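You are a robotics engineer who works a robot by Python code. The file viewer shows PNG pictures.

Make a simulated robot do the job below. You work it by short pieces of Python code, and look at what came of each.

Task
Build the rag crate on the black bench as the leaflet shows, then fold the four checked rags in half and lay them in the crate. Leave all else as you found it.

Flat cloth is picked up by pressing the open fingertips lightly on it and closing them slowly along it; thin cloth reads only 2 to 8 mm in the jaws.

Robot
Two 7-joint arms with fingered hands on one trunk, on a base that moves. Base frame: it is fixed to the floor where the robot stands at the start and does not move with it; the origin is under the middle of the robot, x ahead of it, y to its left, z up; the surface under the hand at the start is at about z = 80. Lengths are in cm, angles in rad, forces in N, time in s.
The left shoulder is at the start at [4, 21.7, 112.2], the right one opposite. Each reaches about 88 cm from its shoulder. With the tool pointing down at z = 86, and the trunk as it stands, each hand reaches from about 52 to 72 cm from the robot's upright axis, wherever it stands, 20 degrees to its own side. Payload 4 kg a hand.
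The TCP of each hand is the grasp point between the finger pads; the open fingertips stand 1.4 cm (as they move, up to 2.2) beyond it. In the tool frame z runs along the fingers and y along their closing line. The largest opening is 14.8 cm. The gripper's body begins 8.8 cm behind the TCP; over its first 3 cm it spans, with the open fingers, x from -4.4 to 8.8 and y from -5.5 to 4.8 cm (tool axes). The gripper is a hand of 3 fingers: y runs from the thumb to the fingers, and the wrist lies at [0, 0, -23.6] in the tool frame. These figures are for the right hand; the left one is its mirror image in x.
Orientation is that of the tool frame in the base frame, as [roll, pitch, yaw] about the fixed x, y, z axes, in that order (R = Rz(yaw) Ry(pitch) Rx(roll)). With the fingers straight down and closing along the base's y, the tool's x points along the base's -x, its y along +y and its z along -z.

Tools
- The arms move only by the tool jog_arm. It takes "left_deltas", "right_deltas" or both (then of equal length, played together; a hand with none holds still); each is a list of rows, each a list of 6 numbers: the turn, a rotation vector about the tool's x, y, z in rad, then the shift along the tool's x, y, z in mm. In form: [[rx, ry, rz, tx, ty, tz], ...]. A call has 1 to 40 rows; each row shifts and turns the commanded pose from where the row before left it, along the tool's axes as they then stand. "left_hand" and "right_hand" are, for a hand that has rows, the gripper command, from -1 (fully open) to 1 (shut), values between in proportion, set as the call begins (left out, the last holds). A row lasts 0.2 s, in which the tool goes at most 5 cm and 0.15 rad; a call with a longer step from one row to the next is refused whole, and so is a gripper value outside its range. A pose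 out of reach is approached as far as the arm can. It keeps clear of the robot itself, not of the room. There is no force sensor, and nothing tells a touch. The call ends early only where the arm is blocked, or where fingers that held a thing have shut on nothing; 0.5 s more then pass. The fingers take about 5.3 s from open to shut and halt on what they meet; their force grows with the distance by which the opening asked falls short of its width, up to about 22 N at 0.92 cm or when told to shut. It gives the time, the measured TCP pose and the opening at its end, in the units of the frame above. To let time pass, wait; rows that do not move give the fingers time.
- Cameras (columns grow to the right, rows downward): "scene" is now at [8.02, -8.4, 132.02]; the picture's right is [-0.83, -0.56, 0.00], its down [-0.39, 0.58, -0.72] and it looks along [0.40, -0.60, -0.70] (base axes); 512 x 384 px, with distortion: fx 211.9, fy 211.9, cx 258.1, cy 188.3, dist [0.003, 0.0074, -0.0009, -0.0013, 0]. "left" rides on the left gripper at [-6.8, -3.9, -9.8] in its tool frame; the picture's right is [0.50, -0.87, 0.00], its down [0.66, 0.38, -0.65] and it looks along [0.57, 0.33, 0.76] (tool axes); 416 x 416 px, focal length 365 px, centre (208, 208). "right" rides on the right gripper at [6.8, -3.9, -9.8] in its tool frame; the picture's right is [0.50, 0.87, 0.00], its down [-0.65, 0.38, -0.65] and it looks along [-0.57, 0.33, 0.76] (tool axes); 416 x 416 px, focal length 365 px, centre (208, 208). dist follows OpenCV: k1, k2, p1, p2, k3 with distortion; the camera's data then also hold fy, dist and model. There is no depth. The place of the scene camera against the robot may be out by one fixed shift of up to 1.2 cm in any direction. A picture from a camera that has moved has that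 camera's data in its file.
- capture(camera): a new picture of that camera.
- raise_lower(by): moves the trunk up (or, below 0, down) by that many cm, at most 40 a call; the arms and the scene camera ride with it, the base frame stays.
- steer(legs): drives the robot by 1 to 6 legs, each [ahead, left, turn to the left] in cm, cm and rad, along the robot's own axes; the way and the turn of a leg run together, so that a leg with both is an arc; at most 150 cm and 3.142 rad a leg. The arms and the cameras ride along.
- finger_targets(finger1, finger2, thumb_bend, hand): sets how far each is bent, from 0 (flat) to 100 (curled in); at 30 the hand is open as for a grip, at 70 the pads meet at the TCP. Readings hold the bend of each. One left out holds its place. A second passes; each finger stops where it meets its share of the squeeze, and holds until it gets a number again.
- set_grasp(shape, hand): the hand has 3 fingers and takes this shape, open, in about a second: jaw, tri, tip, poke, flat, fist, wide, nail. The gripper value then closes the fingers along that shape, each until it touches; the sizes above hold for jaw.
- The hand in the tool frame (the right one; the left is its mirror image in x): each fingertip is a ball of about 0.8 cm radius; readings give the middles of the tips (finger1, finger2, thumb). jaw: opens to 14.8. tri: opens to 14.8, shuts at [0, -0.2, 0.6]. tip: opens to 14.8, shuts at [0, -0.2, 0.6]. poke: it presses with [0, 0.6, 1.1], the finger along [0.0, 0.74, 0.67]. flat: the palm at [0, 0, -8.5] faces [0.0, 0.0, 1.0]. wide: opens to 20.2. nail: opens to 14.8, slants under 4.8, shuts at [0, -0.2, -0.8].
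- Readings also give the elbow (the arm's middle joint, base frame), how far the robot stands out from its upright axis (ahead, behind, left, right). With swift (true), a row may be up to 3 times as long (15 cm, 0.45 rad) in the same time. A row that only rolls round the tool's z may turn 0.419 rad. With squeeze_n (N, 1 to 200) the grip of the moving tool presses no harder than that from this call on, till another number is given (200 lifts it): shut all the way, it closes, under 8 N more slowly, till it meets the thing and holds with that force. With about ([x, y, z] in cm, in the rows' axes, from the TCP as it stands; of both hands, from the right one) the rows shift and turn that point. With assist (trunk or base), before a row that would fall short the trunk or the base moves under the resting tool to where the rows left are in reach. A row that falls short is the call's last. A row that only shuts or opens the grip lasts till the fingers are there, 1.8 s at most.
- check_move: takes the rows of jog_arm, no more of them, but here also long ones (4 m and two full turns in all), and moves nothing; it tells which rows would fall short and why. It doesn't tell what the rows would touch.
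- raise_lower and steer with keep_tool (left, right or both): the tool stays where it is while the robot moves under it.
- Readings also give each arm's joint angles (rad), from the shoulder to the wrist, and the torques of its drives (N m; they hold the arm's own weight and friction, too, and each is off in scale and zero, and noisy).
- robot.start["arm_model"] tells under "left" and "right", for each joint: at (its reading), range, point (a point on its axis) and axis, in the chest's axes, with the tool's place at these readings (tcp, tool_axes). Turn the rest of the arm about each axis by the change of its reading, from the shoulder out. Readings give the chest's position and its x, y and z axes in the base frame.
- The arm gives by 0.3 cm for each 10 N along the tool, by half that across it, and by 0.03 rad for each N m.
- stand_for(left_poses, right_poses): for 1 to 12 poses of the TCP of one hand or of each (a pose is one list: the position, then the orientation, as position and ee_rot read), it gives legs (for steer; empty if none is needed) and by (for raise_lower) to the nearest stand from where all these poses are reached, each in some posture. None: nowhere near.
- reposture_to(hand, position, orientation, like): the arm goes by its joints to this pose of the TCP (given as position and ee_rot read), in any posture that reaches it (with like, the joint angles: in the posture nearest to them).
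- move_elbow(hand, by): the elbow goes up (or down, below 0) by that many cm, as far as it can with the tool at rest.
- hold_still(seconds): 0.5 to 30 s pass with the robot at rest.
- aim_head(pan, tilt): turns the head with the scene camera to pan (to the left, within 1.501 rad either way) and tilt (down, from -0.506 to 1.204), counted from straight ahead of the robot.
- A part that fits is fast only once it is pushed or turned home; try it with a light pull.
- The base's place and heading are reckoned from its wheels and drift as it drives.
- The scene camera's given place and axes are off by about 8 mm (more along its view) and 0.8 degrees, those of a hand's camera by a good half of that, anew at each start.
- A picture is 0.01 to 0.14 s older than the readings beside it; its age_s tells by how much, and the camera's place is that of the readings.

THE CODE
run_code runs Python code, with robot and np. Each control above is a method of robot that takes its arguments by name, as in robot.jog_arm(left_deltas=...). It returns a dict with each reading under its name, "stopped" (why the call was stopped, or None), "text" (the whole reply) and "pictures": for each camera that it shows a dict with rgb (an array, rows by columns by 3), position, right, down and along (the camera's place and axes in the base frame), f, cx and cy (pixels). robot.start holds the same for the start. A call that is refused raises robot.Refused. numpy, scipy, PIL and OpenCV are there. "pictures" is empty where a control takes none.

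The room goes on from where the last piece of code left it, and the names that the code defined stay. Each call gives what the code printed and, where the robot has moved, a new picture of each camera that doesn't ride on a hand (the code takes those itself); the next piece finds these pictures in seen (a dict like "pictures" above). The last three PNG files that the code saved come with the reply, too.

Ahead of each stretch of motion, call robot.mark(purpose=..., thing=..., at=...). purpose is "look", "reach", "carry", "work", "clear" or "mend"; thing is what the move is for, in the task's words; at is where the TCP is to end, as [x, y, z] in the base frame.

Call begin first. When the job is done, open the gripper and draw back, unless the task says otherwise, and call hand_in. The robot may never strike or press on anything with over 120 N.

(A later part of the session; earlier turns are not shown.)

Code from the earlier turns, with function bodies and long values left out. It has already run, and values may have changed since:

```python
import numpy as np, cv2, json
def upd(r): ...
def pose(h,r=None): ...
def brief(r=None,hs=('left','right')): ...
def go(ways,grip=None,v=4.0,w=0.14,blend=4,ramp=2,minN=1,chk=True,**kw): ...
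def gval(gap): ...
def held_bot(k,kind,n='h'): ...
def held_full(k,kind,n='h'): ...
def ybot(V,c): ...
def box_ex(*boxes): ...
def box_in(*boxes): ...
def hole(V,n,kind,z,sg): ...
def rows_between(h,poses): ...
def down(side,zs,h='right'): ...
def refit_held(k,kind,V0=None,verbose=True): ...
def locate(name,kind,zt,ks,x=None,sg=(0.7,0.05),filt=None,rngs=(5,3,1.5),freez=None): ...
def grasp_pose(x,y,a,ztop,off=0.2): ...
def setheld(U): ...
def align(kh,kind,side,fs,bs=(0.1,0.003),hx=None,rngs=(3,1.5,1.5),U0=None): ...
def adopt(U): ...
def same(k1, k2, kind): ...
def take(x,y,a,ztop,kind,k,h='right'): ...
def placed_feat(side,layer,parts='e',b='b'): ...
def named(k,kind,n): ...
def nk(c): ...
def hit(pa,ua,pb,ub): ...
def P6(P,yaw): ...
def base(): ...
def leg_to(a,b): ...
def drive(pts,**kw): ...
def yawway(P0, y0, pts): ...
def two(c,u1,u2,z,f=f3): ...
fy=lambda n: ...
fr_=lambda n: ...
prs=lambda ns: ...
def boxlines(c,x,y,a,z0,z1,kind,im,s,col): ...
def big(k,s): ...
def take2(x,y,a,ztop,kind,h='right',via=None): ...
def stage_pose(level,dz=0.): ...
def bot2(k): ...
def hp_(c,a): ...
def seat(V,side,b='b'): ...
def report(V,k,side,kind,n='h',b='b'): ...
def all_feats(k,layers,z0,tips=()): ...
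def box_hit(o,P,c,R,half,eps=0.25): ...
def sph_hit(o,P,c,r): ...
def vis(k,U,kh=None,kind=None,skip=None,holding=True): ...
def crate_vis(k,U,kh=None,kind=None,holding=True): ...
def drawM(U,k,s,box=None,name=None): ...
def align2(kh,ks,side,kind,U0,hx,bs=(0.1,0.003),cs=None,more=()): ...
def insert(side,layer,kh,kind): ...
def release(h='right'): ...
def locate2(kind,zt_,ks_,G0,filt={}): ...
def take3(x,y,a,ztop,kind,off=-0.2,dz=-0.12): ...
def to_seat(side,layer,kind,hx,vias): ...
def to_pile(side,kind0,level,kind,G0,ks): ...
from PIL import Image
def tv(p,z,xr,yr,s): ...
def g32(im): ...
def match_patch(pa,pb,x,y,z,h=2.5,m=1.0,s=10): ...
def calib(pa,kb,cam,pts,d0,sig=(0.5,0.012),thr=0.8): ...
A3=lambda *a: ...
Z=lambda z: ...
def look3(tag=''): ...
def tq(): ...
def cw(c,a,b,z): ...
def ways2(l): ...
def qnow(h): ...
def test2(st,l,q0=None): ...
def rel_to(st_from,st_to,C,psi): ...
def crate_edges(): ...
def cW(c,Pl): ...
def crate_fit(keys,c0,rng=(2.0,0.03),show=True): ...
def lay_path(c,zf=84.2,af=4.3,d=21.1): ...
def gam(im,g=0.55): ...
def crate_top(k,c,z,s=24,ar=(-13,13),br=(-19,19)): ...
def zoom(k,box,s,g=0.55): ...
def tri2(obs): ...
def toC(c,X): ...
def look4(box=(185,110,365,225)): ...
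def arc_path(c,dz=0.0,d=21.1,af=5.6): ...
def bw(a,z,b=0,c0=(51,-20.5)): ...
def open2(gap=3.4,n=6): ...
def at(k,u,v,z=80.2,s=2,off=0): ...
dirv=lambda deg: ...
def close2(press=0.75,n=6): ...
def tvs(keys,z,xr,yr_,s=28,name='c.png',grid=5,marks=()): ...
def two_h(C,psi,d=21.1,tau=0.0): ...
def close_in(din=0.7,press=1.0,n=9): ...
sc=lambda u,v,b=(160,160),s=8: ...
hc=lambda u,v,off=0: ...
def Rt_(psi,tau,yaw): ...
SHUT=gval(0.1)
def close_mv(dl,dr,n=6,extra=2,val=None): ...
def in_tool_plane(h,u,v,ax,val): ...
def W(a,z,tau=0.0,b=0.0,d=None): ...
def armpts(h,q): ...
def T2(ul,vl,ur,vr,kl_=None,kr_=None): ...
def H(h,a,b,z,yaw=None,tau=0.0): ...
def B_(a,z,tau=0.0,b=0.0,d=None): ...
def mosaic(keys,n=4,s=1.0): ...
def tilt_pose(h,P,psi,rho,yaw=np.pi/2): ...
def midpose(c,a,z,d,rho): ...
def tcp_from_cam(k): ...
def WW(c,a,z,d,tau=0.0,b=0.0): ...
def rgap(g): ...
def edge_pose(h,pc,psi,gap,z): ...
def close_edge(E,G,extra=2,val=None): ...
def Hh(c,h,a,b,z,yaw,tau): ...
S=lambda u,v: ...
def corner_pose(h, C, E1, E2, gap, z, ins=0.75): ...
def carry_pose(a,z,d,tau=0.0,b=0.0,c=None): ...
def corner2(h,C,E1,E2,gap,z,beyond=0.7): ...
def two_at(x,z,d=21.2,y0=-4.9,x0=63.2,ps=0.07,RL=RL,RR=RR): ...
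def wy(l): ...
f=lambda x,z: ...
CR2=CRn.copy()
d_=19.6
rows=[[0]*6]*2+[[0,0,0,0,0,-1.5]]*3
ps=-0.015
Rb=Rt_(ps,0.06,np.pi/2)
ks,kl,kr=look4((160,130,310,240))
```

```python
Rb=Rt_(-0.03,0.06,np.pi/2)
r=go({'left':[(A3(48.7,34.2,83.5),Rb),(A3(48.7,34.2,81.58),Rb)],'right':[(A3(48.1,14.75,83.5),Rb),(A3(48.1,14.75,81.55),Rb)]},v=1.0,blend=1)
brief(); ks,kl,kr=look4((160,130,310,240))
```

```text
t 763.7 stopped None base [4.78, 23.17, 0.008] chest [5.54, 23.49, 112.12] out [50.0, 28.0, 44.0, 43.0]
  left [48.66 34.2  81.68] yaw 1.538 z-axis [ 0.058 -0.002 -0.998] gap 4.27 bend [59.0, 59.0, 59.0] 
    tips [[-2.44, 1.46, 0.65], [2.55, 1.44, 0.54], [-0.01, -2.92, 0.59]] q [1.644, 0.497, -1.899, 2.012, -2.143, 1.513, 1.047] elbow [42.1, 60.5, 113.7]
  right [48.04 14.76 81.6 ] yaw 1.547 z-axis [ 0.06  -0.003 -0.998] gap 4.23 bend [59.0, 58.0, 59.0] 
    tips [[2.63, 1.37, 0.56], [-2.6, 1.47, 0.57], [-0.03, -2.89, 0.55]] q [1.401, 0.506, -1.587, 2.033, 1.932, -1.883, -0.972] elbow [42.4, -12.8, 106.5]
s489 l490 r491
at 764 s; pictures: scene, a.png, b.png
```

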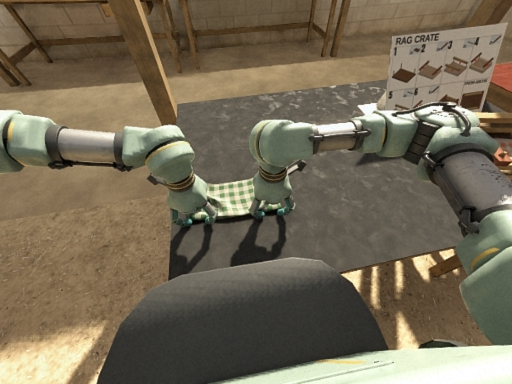

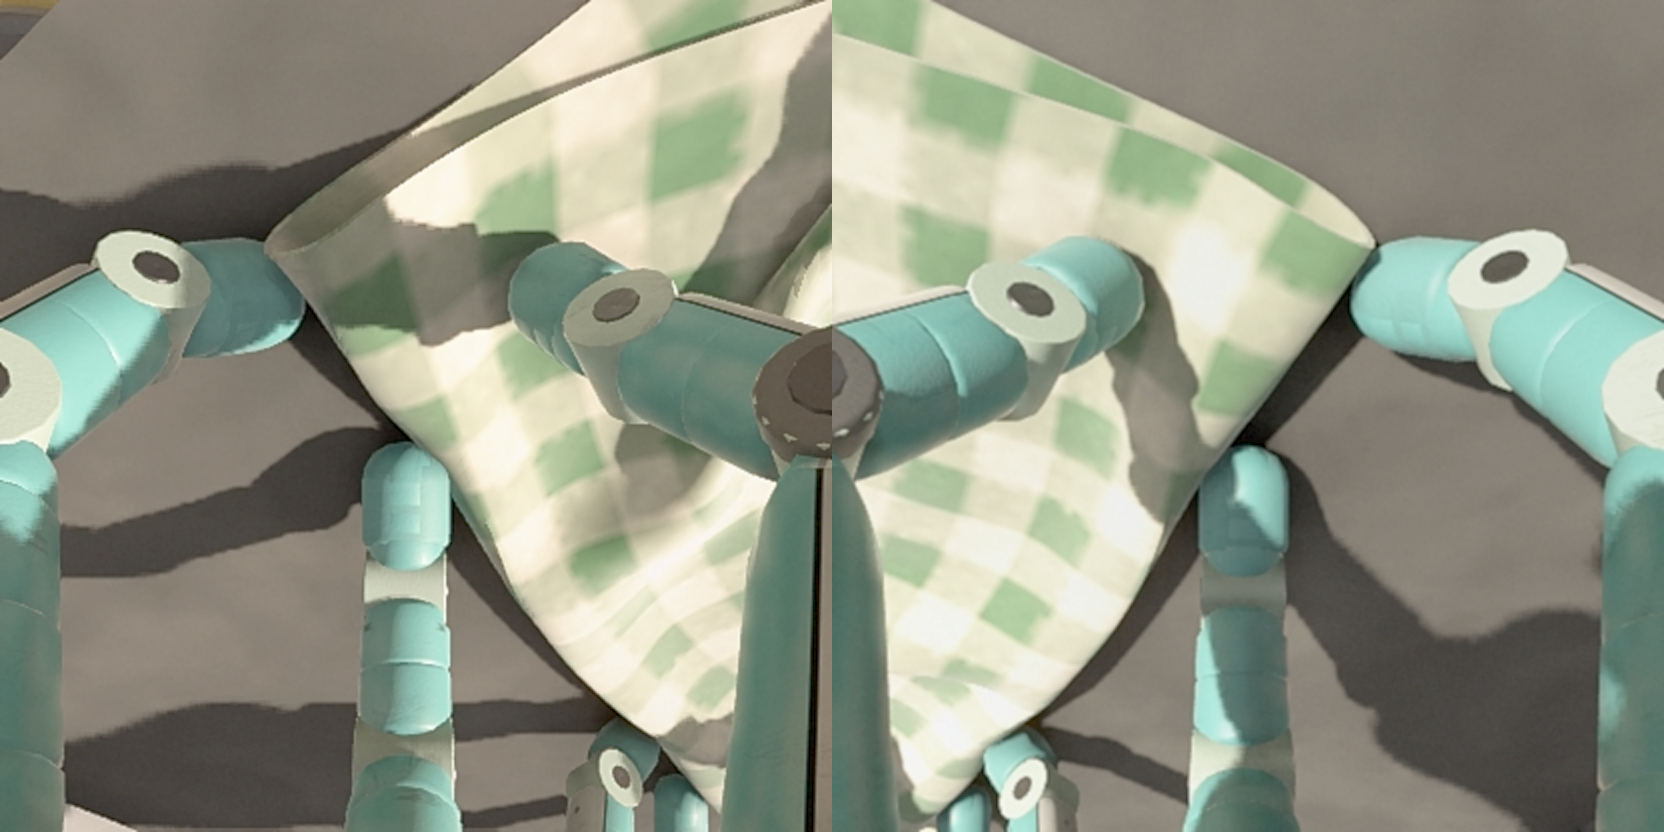

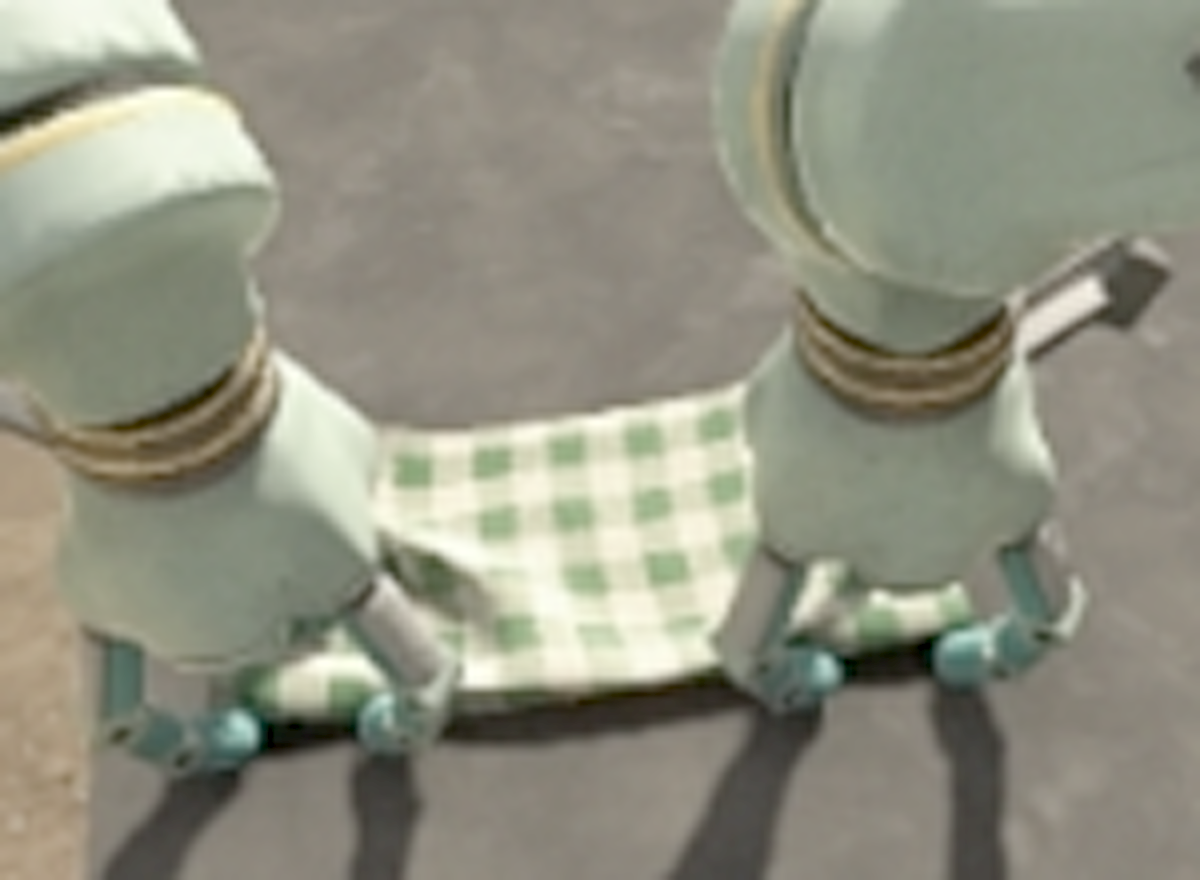

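```python
r=upd(robot.jog_arm(left_deltas=[[0]*6]*9,right_deltas=[[0]*6]*9,left_hand=SHUT,right_hand=SHUT,squeeze_n=12))
brief(); ks,kl,kr=look4((160,130,310,240))
```

```text
t 767.6 stopped None base [4.78, 23.17, 0.008] chest [5.51, 23.47, 112.12] out [49.0, 28.0, 44.0, 43.0]
  left [48.65 34.07 81.79] yaw 1.536 z-axis [ 0.057 -0.005 -0.998] gap 0.0 bend [68.0, 67.0, 70.0] 
    tips [[-0.95, 0.73, 0.72], [1.02, 0.62, 0.66], [0.03, -0.73, 0.67]] q [1.644, 0.497, -1.897, 2.012, -2.142, 1.511, 1.047] elbow [42.1, 60.5, 113.7]
  right [48.05 14.76 81.67] yaw 1.547 z-axis [ 0.06  -0.001 -0.998] gap 0.0 bend [68.0, 69.0, 70.0] 
    tips [[0.92, 0.58, 0.71], [-0.9, 0.65, 0.57], [0.04, -0.52, 0.78]] q [1.401, 0.508, -1.585, 2.032, 1.934, -1.881, -0.976] elbow [42.4, -12.9, 106.5]
s492 l493 r494
at 768 s; pictures: scene, a.png, b.png
```

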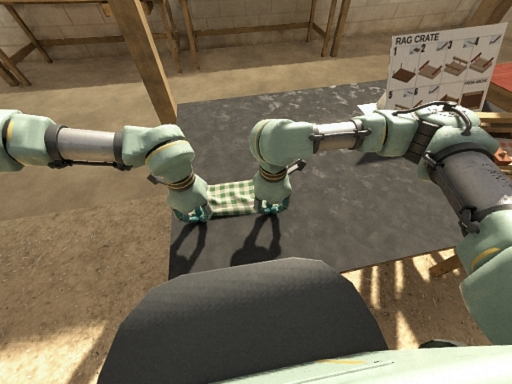

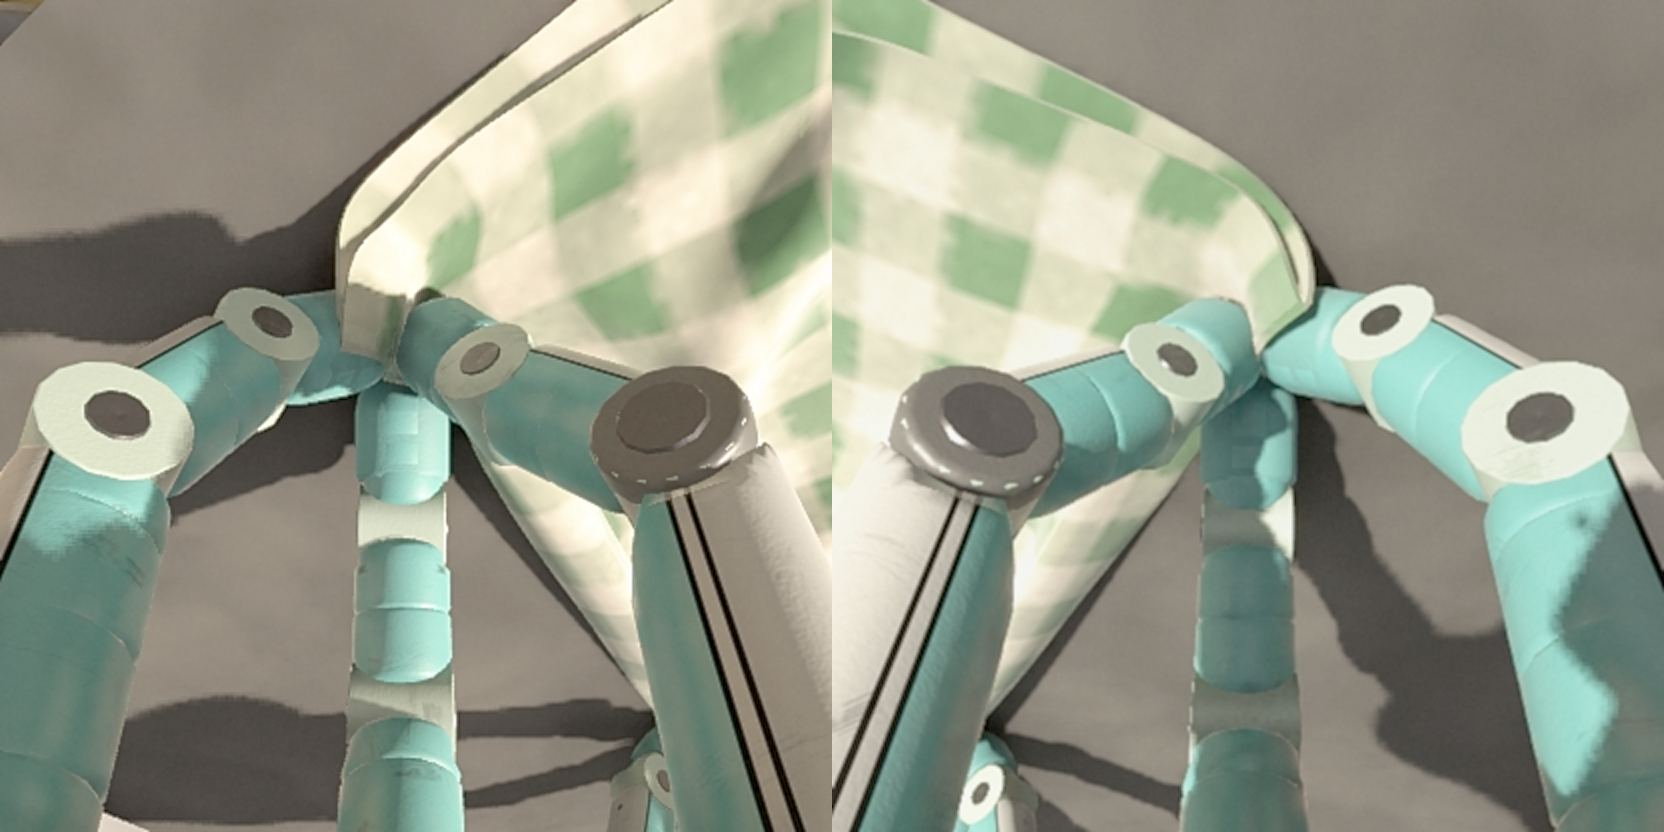

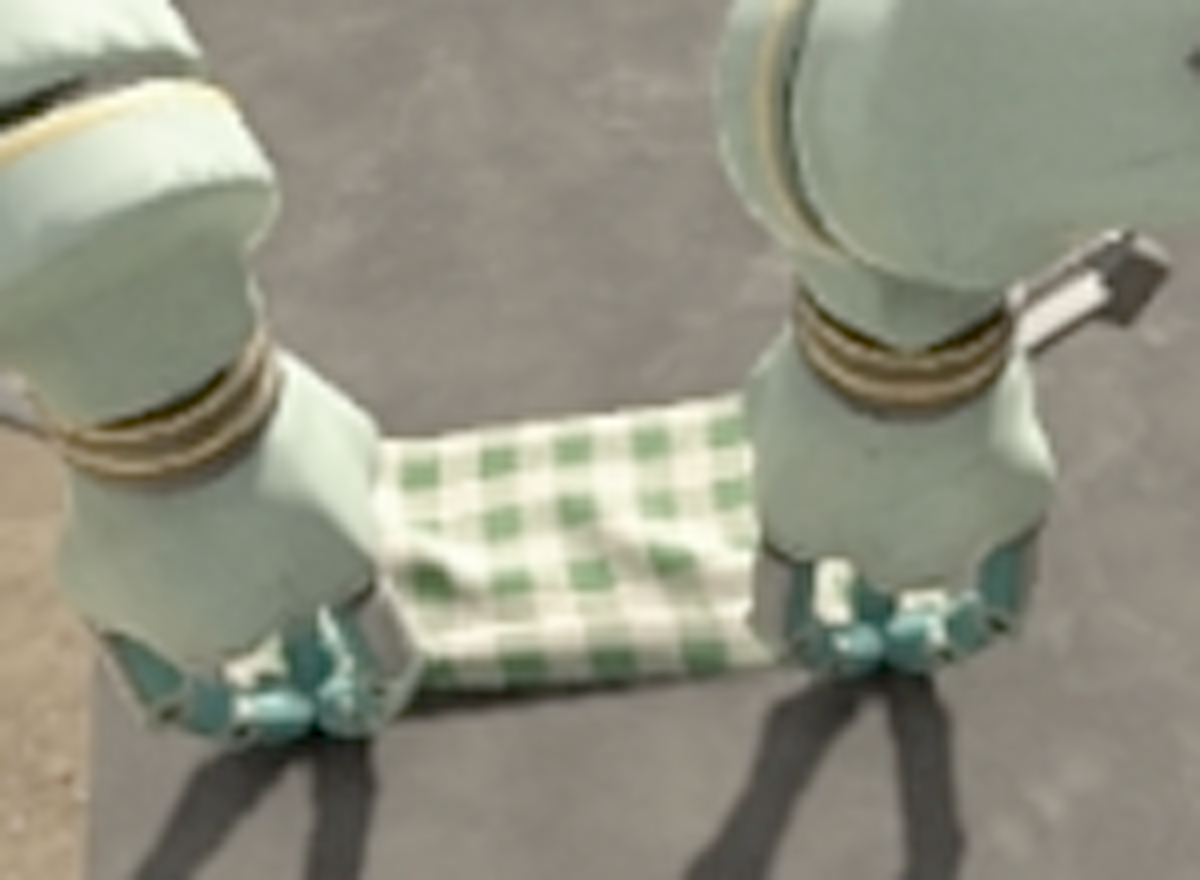

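```python
DSP=19.15; STAND=np.array([6.6,-39.3,-0.345])
cp=carry_pose(4.0,108.0,DSP,0.1); print(cp)
robot.mark(purpose='carry',thing='green checked rag (folded)',at=[float(x) for x in cw(CR2,4.0,0,108)])
r=go(ways2([(A3(49.5,24.4,85.5),-0.03,DSP,0.06),(A3(53.5,23.5,93.0),-0.01,DSP,0.06),(A3(57.5,21.0,100.0),0.05,DSP,0.08),cp]),v=2.2)
ks,kl,kr=look4((185,60,335,205)); brief()
```

```text
(array([ 62.817,  16.833, 108.   ]), np.float64(0.12971899537009796), 19.15, 0.1)
s495 l496 r497
t 772.2 stopped None base [4.78, 23.17, 0.008] chest [5.65, 23.4, 112.04] out [64.0, 28.0, 32.0, 42.0]
  left [ 61.55  26.41 107.84] yaw 1.702 z-axis [ 0.102  0.013 -0.995] gap 0.0 bend [68.0, 68.0, 70.0] 
    tips [[-0.83, 0.7, 0.72], [0.84, 0.62, 0.7], [0.03, -0.73, 0.67]] q [2.073, 0.147, -1.813, 1.204, -1.756, 1.895, 0.515] elbow [41.21, 48.0, 129.1]
  right [ 64.12   7.19 107.8 ] yaw 1.695 z-axis [ 0.098  0.015 -0.995] gap 0.0 bend [68.0, 69.0, 70.0] 
    tips [[0.92, 0.58, 0.71], [-0.77, 0.58, 0.61], [0.04, -0.52, 0.78]] q [1.869, 0.457, -1.45, 1.269, 2.513, -2.274, -1.59] elbow [41.9, -11.2, 122.5]
at 772 s; pictures: scene, a.png, b.png
```

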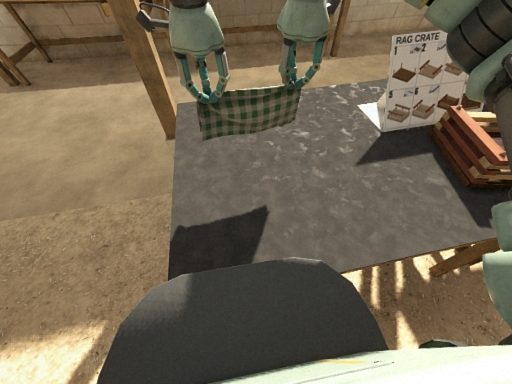

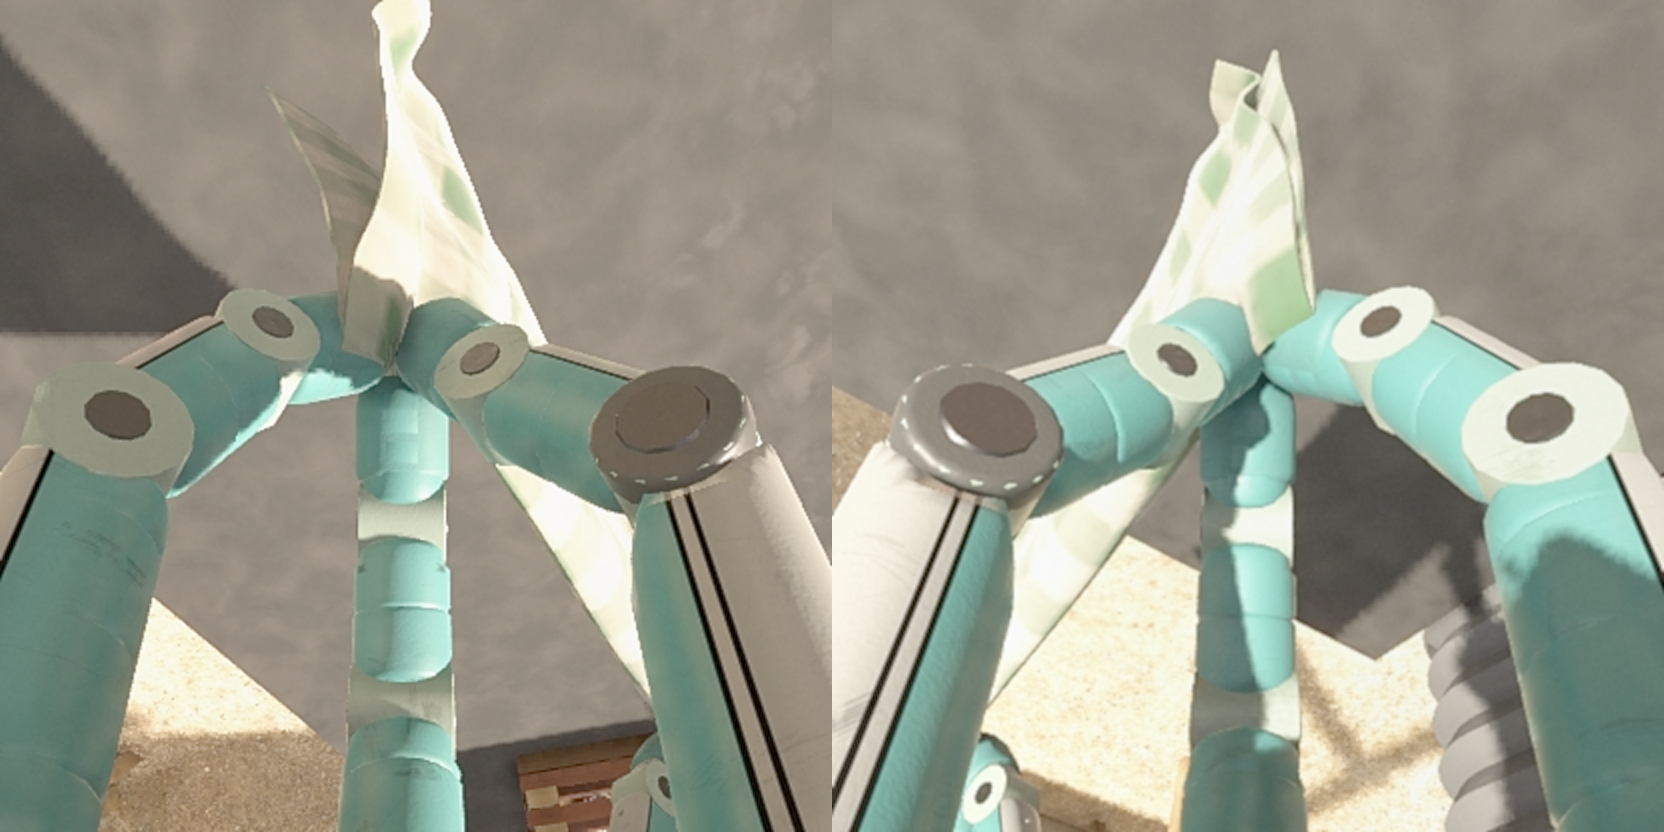

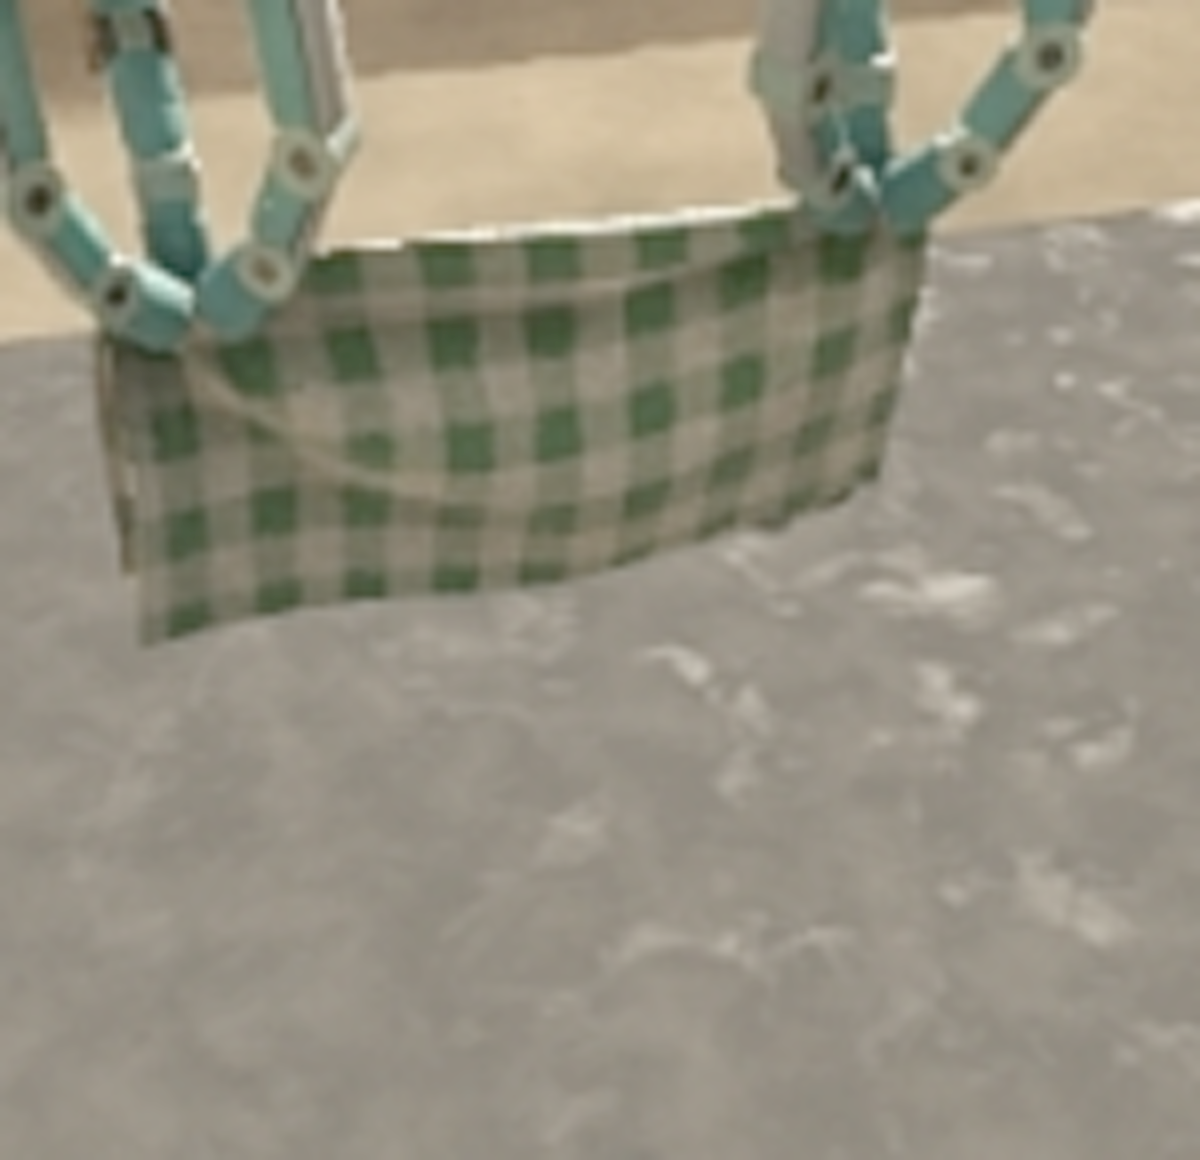

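```python
b0=(185,60); Cc=(cp[0][0],cp[0][1],cp[1])
for nm,obs in dict(nl=[(ks,*sc(142,645,b0)),(kl,*hc(268,87))],fl=[(ks,*sc(125,575,b0)),(kl,*hc(380,5))],nr=[(ks,*sc(878,480,b0)),(kr,*hc(1274,49,832))]).items():
    X,e=tri2(obs); print(nm,toC(Cc,X).round(1),round(e,2))
r=drive([(4.0,-8.0,0.0),tuple(STAND)])
ks,kl,kr=nk('scene'),nk('left'),nk('right')
CRn=crate_fit([ks,kl,kr],CR2); brief()
Image.fromarray(np.hstack([zoom(k,(0,0,416,416),2,0.7) for k in (kl,kr)])).save('a.png')
Image.fromarray(zoom(ks,(185,70,335,205),8,0.6)).save('b.png'); print(ks,kl,kr,CRn)
for h in ('left','right'): print(h,toC(CRn,pose(h)[0]).round(2))
```

```text
nl [-1.1 13.1 96.7] 0.12
fl [ 2.5 13.2 96.7] 0.11
nr [  1.8 -12.1  95.8] 0.03
[[ -0.905 -31.167  -0.008]
 [  7.973 -30.54   -0.345]]
[(np.float64(254.1), array([ 55.896, -64.376,  -0.218])), (np.float64(254.1), array([ 55.896, -64.376,  -0.218])), (np.float64(254.1), array([ 55.907, -64.309,  -0.215])), (np.float64(254.1), array([ 55.898, -64.375,  -0.218]))] shift [0.929 0.049 0.006]
t 776.7 stopped None base [6.78, -38.81, -0.343] chest [7.45, -38.8, 112.04] out [64.0, 28.0, 31.0, 43.0]
  left [ 60.91 -55.48 107.85] yaw 1.346 z-axis [ 0.103 -0.018 -0.995] gap 0.0 bend [68.0, 68.0, 70.0] 
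    tips [[-0.83, 0.7, 0.72], [0.84, 0.62, 0.7], [0.03, -0.73, 0.67]] q [2.075, 0.143, -1.817, 1.201, -1.758, 1.899, 0.513] elbow [49.3, -28.1, 129.2]
  right [ 56.59 -74.42 107.79] yaw 1.339 z-axis [ 0.098 -0.018 -0.995] gap 0.0 bend [68.0, 69.0, 70.0] 
    tips [[0.92, 0.58, 0.71], [-0.77, 0.58, 0.61], [0.04, -0.52, 0.78]] q [1.869, 0.459, -1.45, 1.269, 2.513, -2.276, -1.592] elbow [29.4, -83.8, 122.5]
s498 l499 r500 [ 55.896 -64.376  -0.218]
left [  2.98   9.77 107.85]
right [  2.84  -9.66 107.79]
at 777 s; pictures: scene, c.png, a.png, b.png
```

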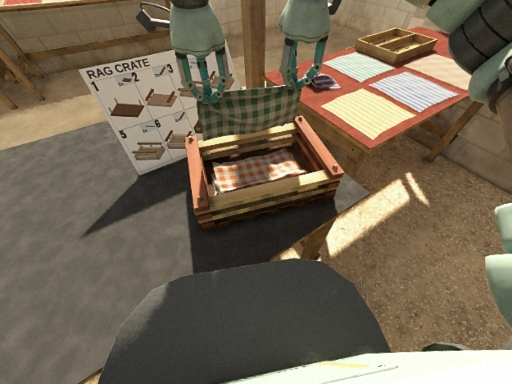

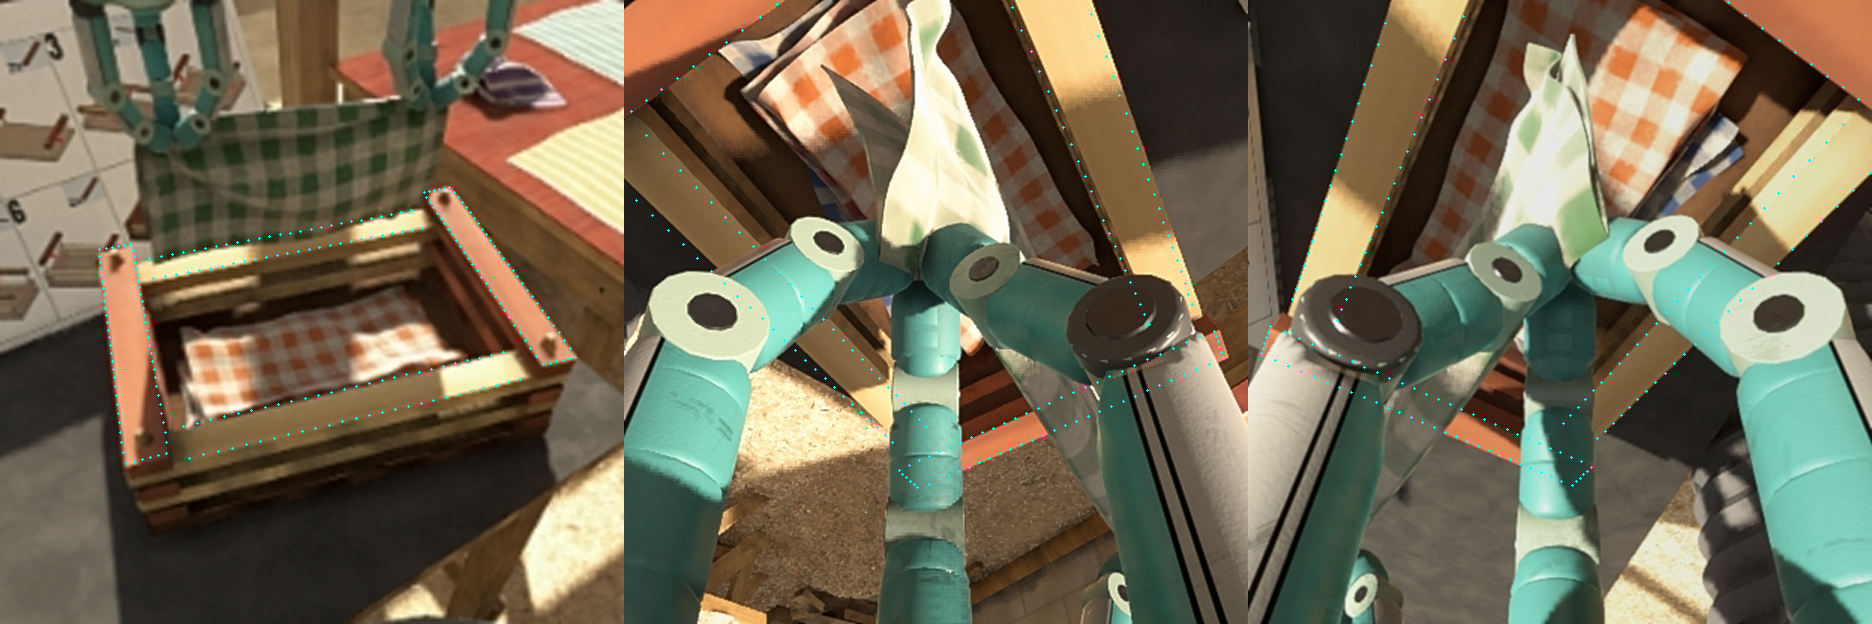

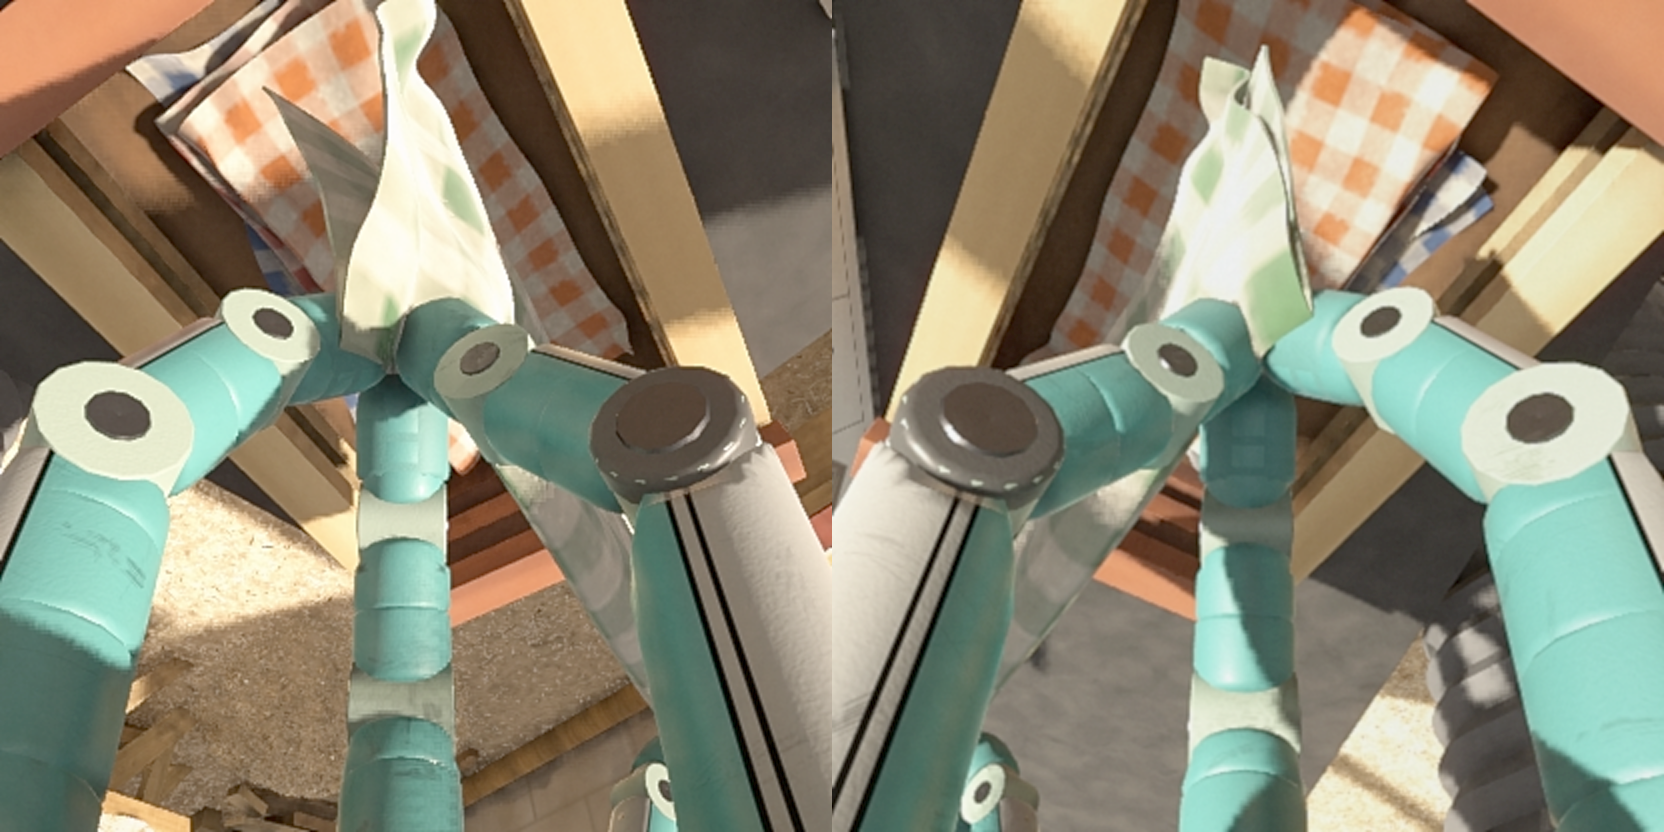

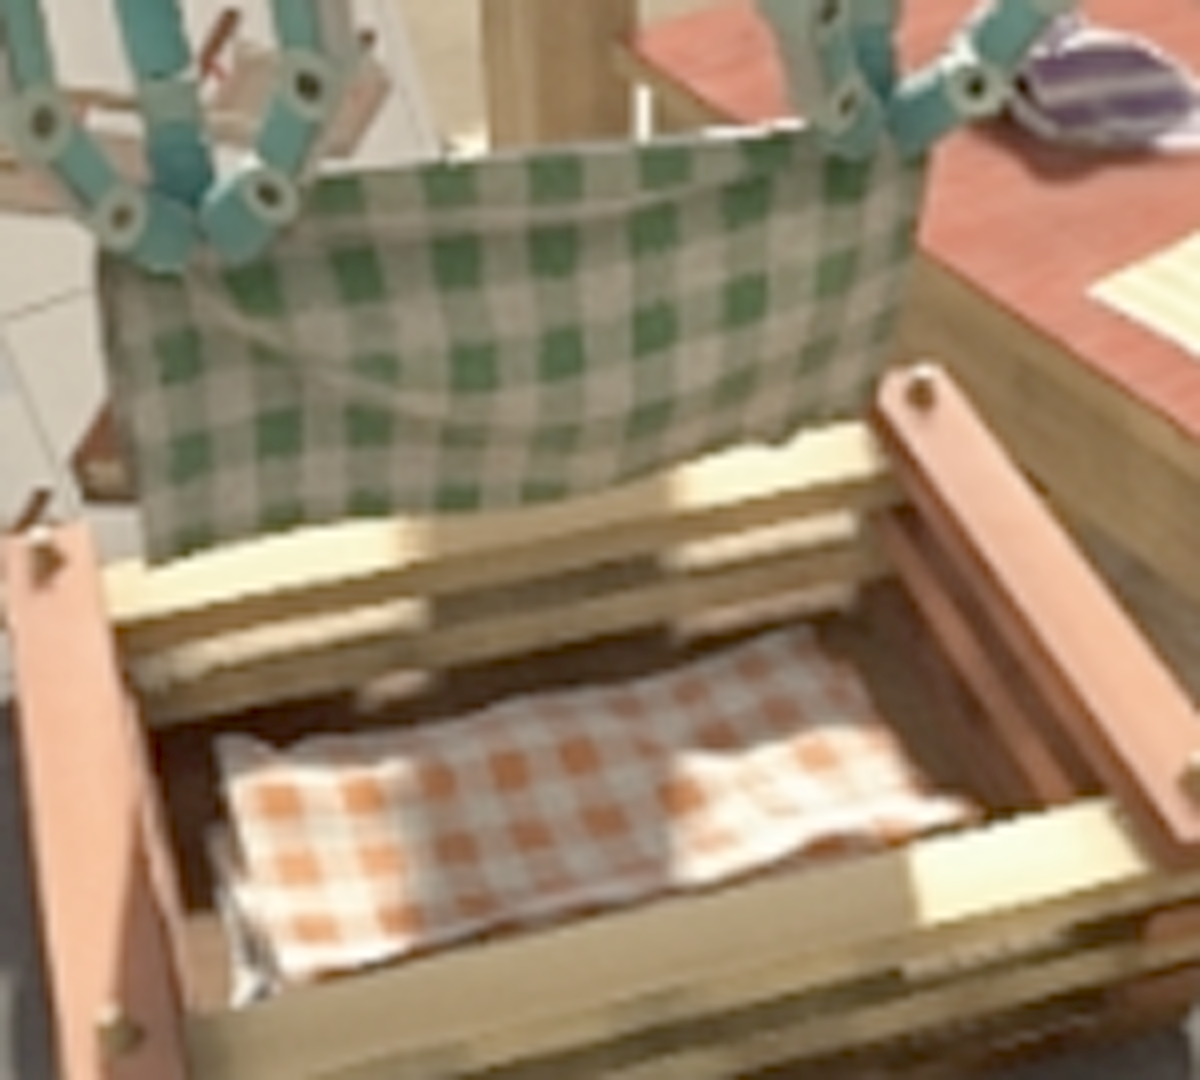

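```python
CR2=CRn.copy(); psi=CR2[2]; bb=-0.6; DSP=19.3
robot.mark(purpose='carry',thing='green checked rag (folded)',at=[float(x) for x in cw(CR2,-4.3,bb,86.5)])
r=go(ways2([W(3.3,102.0,0.2,bb),W(3.8,98.2,0.32,bb),W(6.3,96.0,0.42,bb)]),v=2.0,blend=1.5)
r=go(ways2([W(5.0,94.2,0.44,bb),W(2.0,92.2,0.44,bb)]),v=1.2,blend=1.5)
ks,kl,kr=look4((180,95,330,205)); brief()
```

```text
s501 l502 r503
t 781.1 stopped None base [6.78, -38.8, -0.343] chest [7.43, -38.7, 112.04] out [61.0, 28.0, 32.0, 50.0]
  left [ 59.84 -56.    92.18] yaw 1.355 z-axis [ 0.42  -0.09  -0.903] gap 0.0 bend [68.0, 68.0, 70.0] 
    tips [[-0.83, 0.7, 0.72], [0.84, 0.62, 0.7], [0.03, -0.73, 0.67]] q [1.857, 0.202, -1.901, 1.742, -2.251, 1.55, 1.262] elbow [52.7, -26.9, 121.4]
  right [ 55.67 -74.86  92.18] yaw 1.355 z-axis [ 0.415 -0.095 -0.905] gap 0.0 bend [68.0, 69.0, 70.0] 
    tips [[1.01, 0.73, 0.69], [-0.77, 0.58, 0.61], [0.04, -0.52, 0.78]] q [1.415, 0.689, -1.29, 1.864, 1.723, -1.869, -1.557] elbow [24.4, -89.9, 108.3]
at 781 s; pictures: scene, a.png, b.png
```

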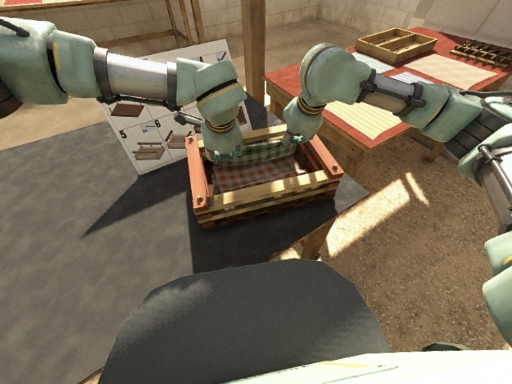

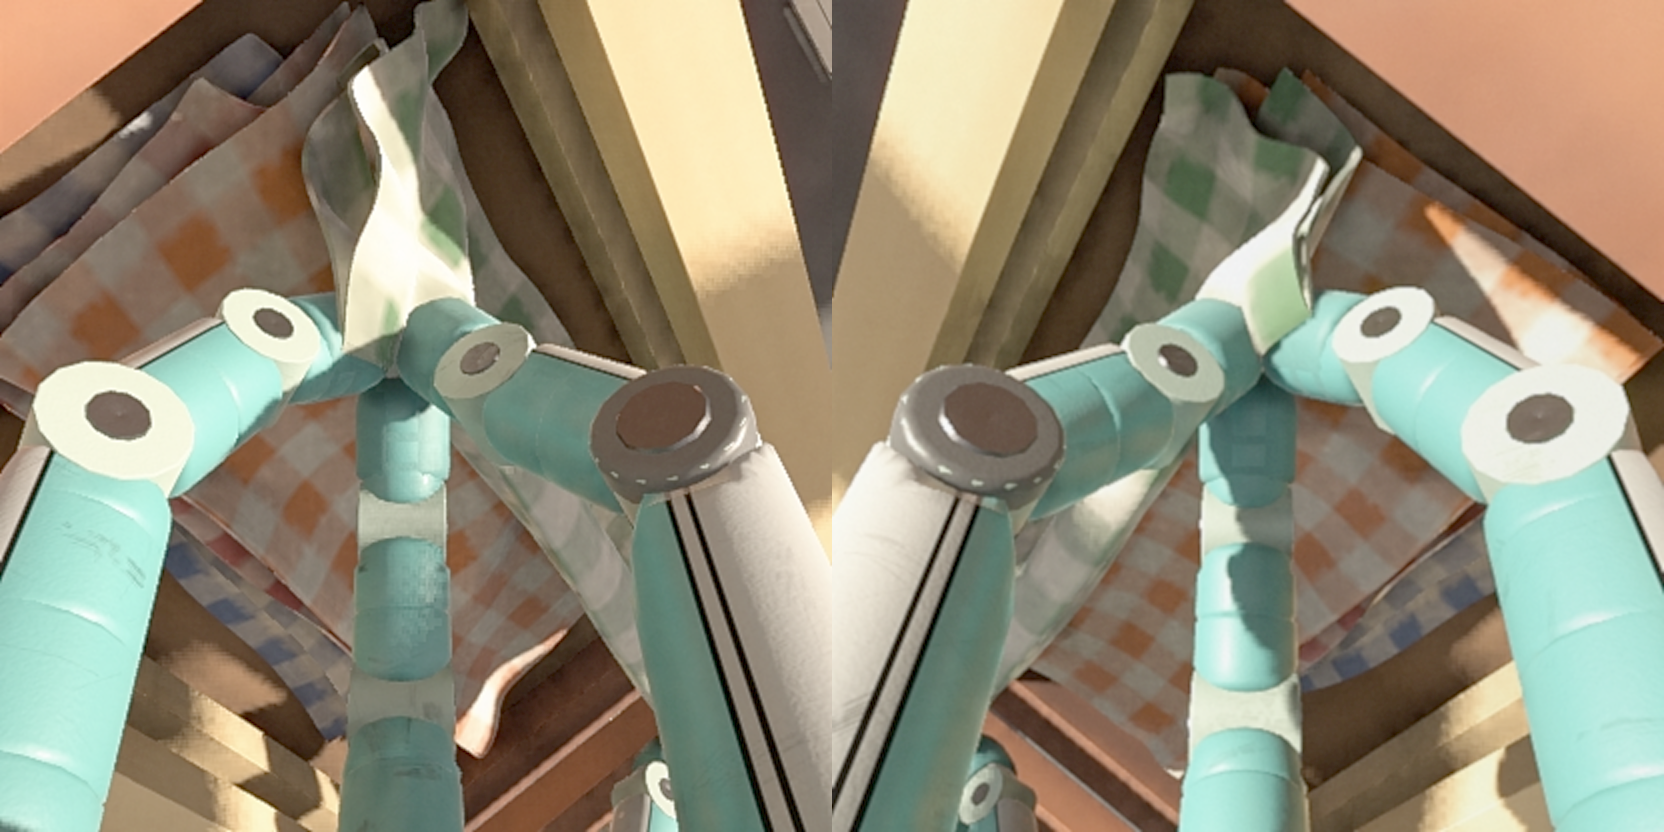

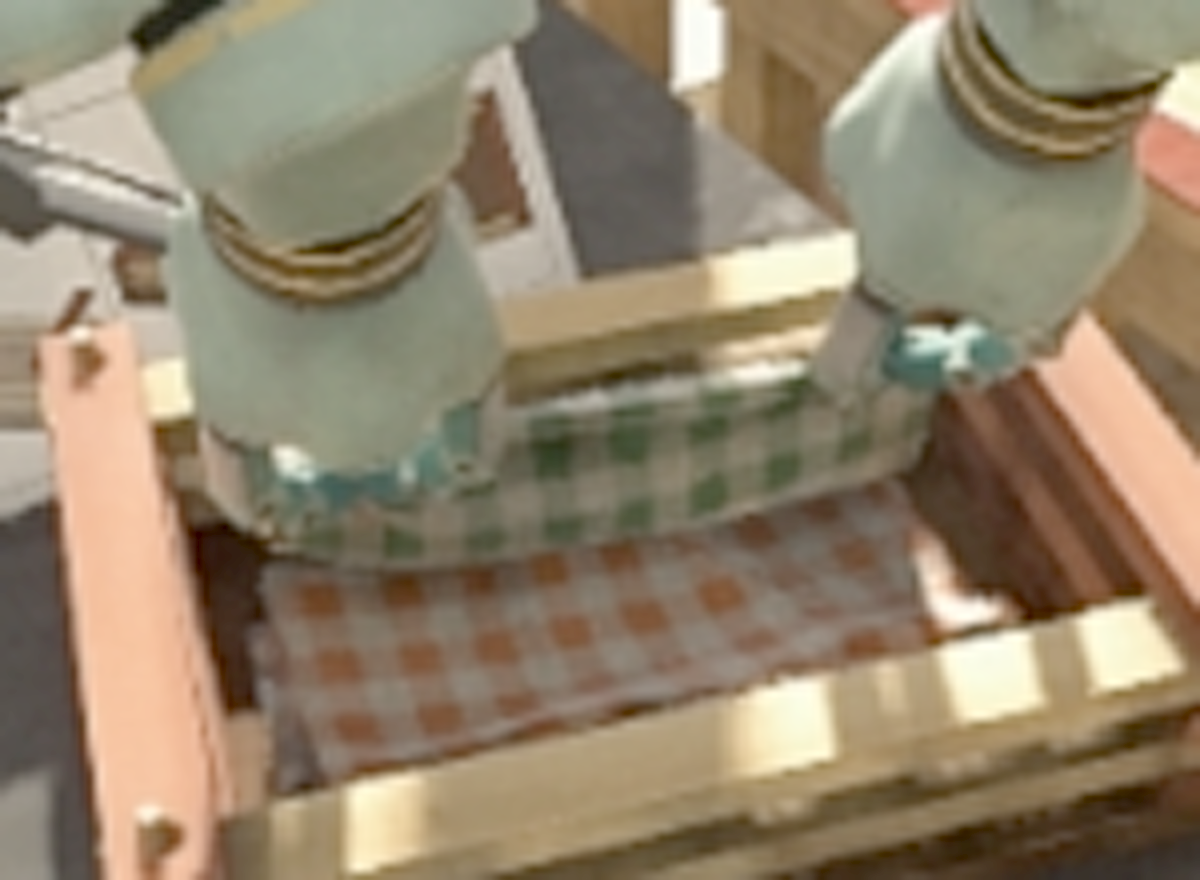

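```python
r=go(ways2([W(-1.4,89.7,0.34,bb),W(-4.2,86.7,0.18,bb)]),v=1.2,blend=1.5)
ks,kl,kr=look4((180,110,330,215)); brief()
```

```text
s504 l505 r506
t 783.3 stopped None base [6.78, -38.8, -0.343] chest [7.44, -38.69, 112.04] out [57.0, 28.0, 33.0, 50.0]
  left [ 53.72 -54.6   86.76] yaw 1.355 z-axis [ 0.174 -0.041 -0.984] gap 0.0 bend [68.0, 68.0, 70.0] 
    tips [[-0.83, 0.7, 0.72], [0.84, 0.62, 0.7], [0.03, -0.73, 0.67]] q [1.74, 0.218, -1.857, 1.759, -2.1, 1.559, 1.22] elbow [53.5, -26.7, 117.4]
  right [ 49.57 -73.48  86.74] yaw 1.350 z-axis [ 0.18  -0.035 -0.983] gap 0.0 bend [68.0, 69.0, 70.0] 
    tips [[0.94, 0.61, 0.76], [-0.77, 0.58, 0.61], [0.04, -0.52, 0.78]] q [1.398, 0.712, -1.388, 1.885, 1.927, -1.918, -1.497] elbow [23.6, -90.4, 107.6]
at 783 s; pictures: scene, a.png, b.png
```

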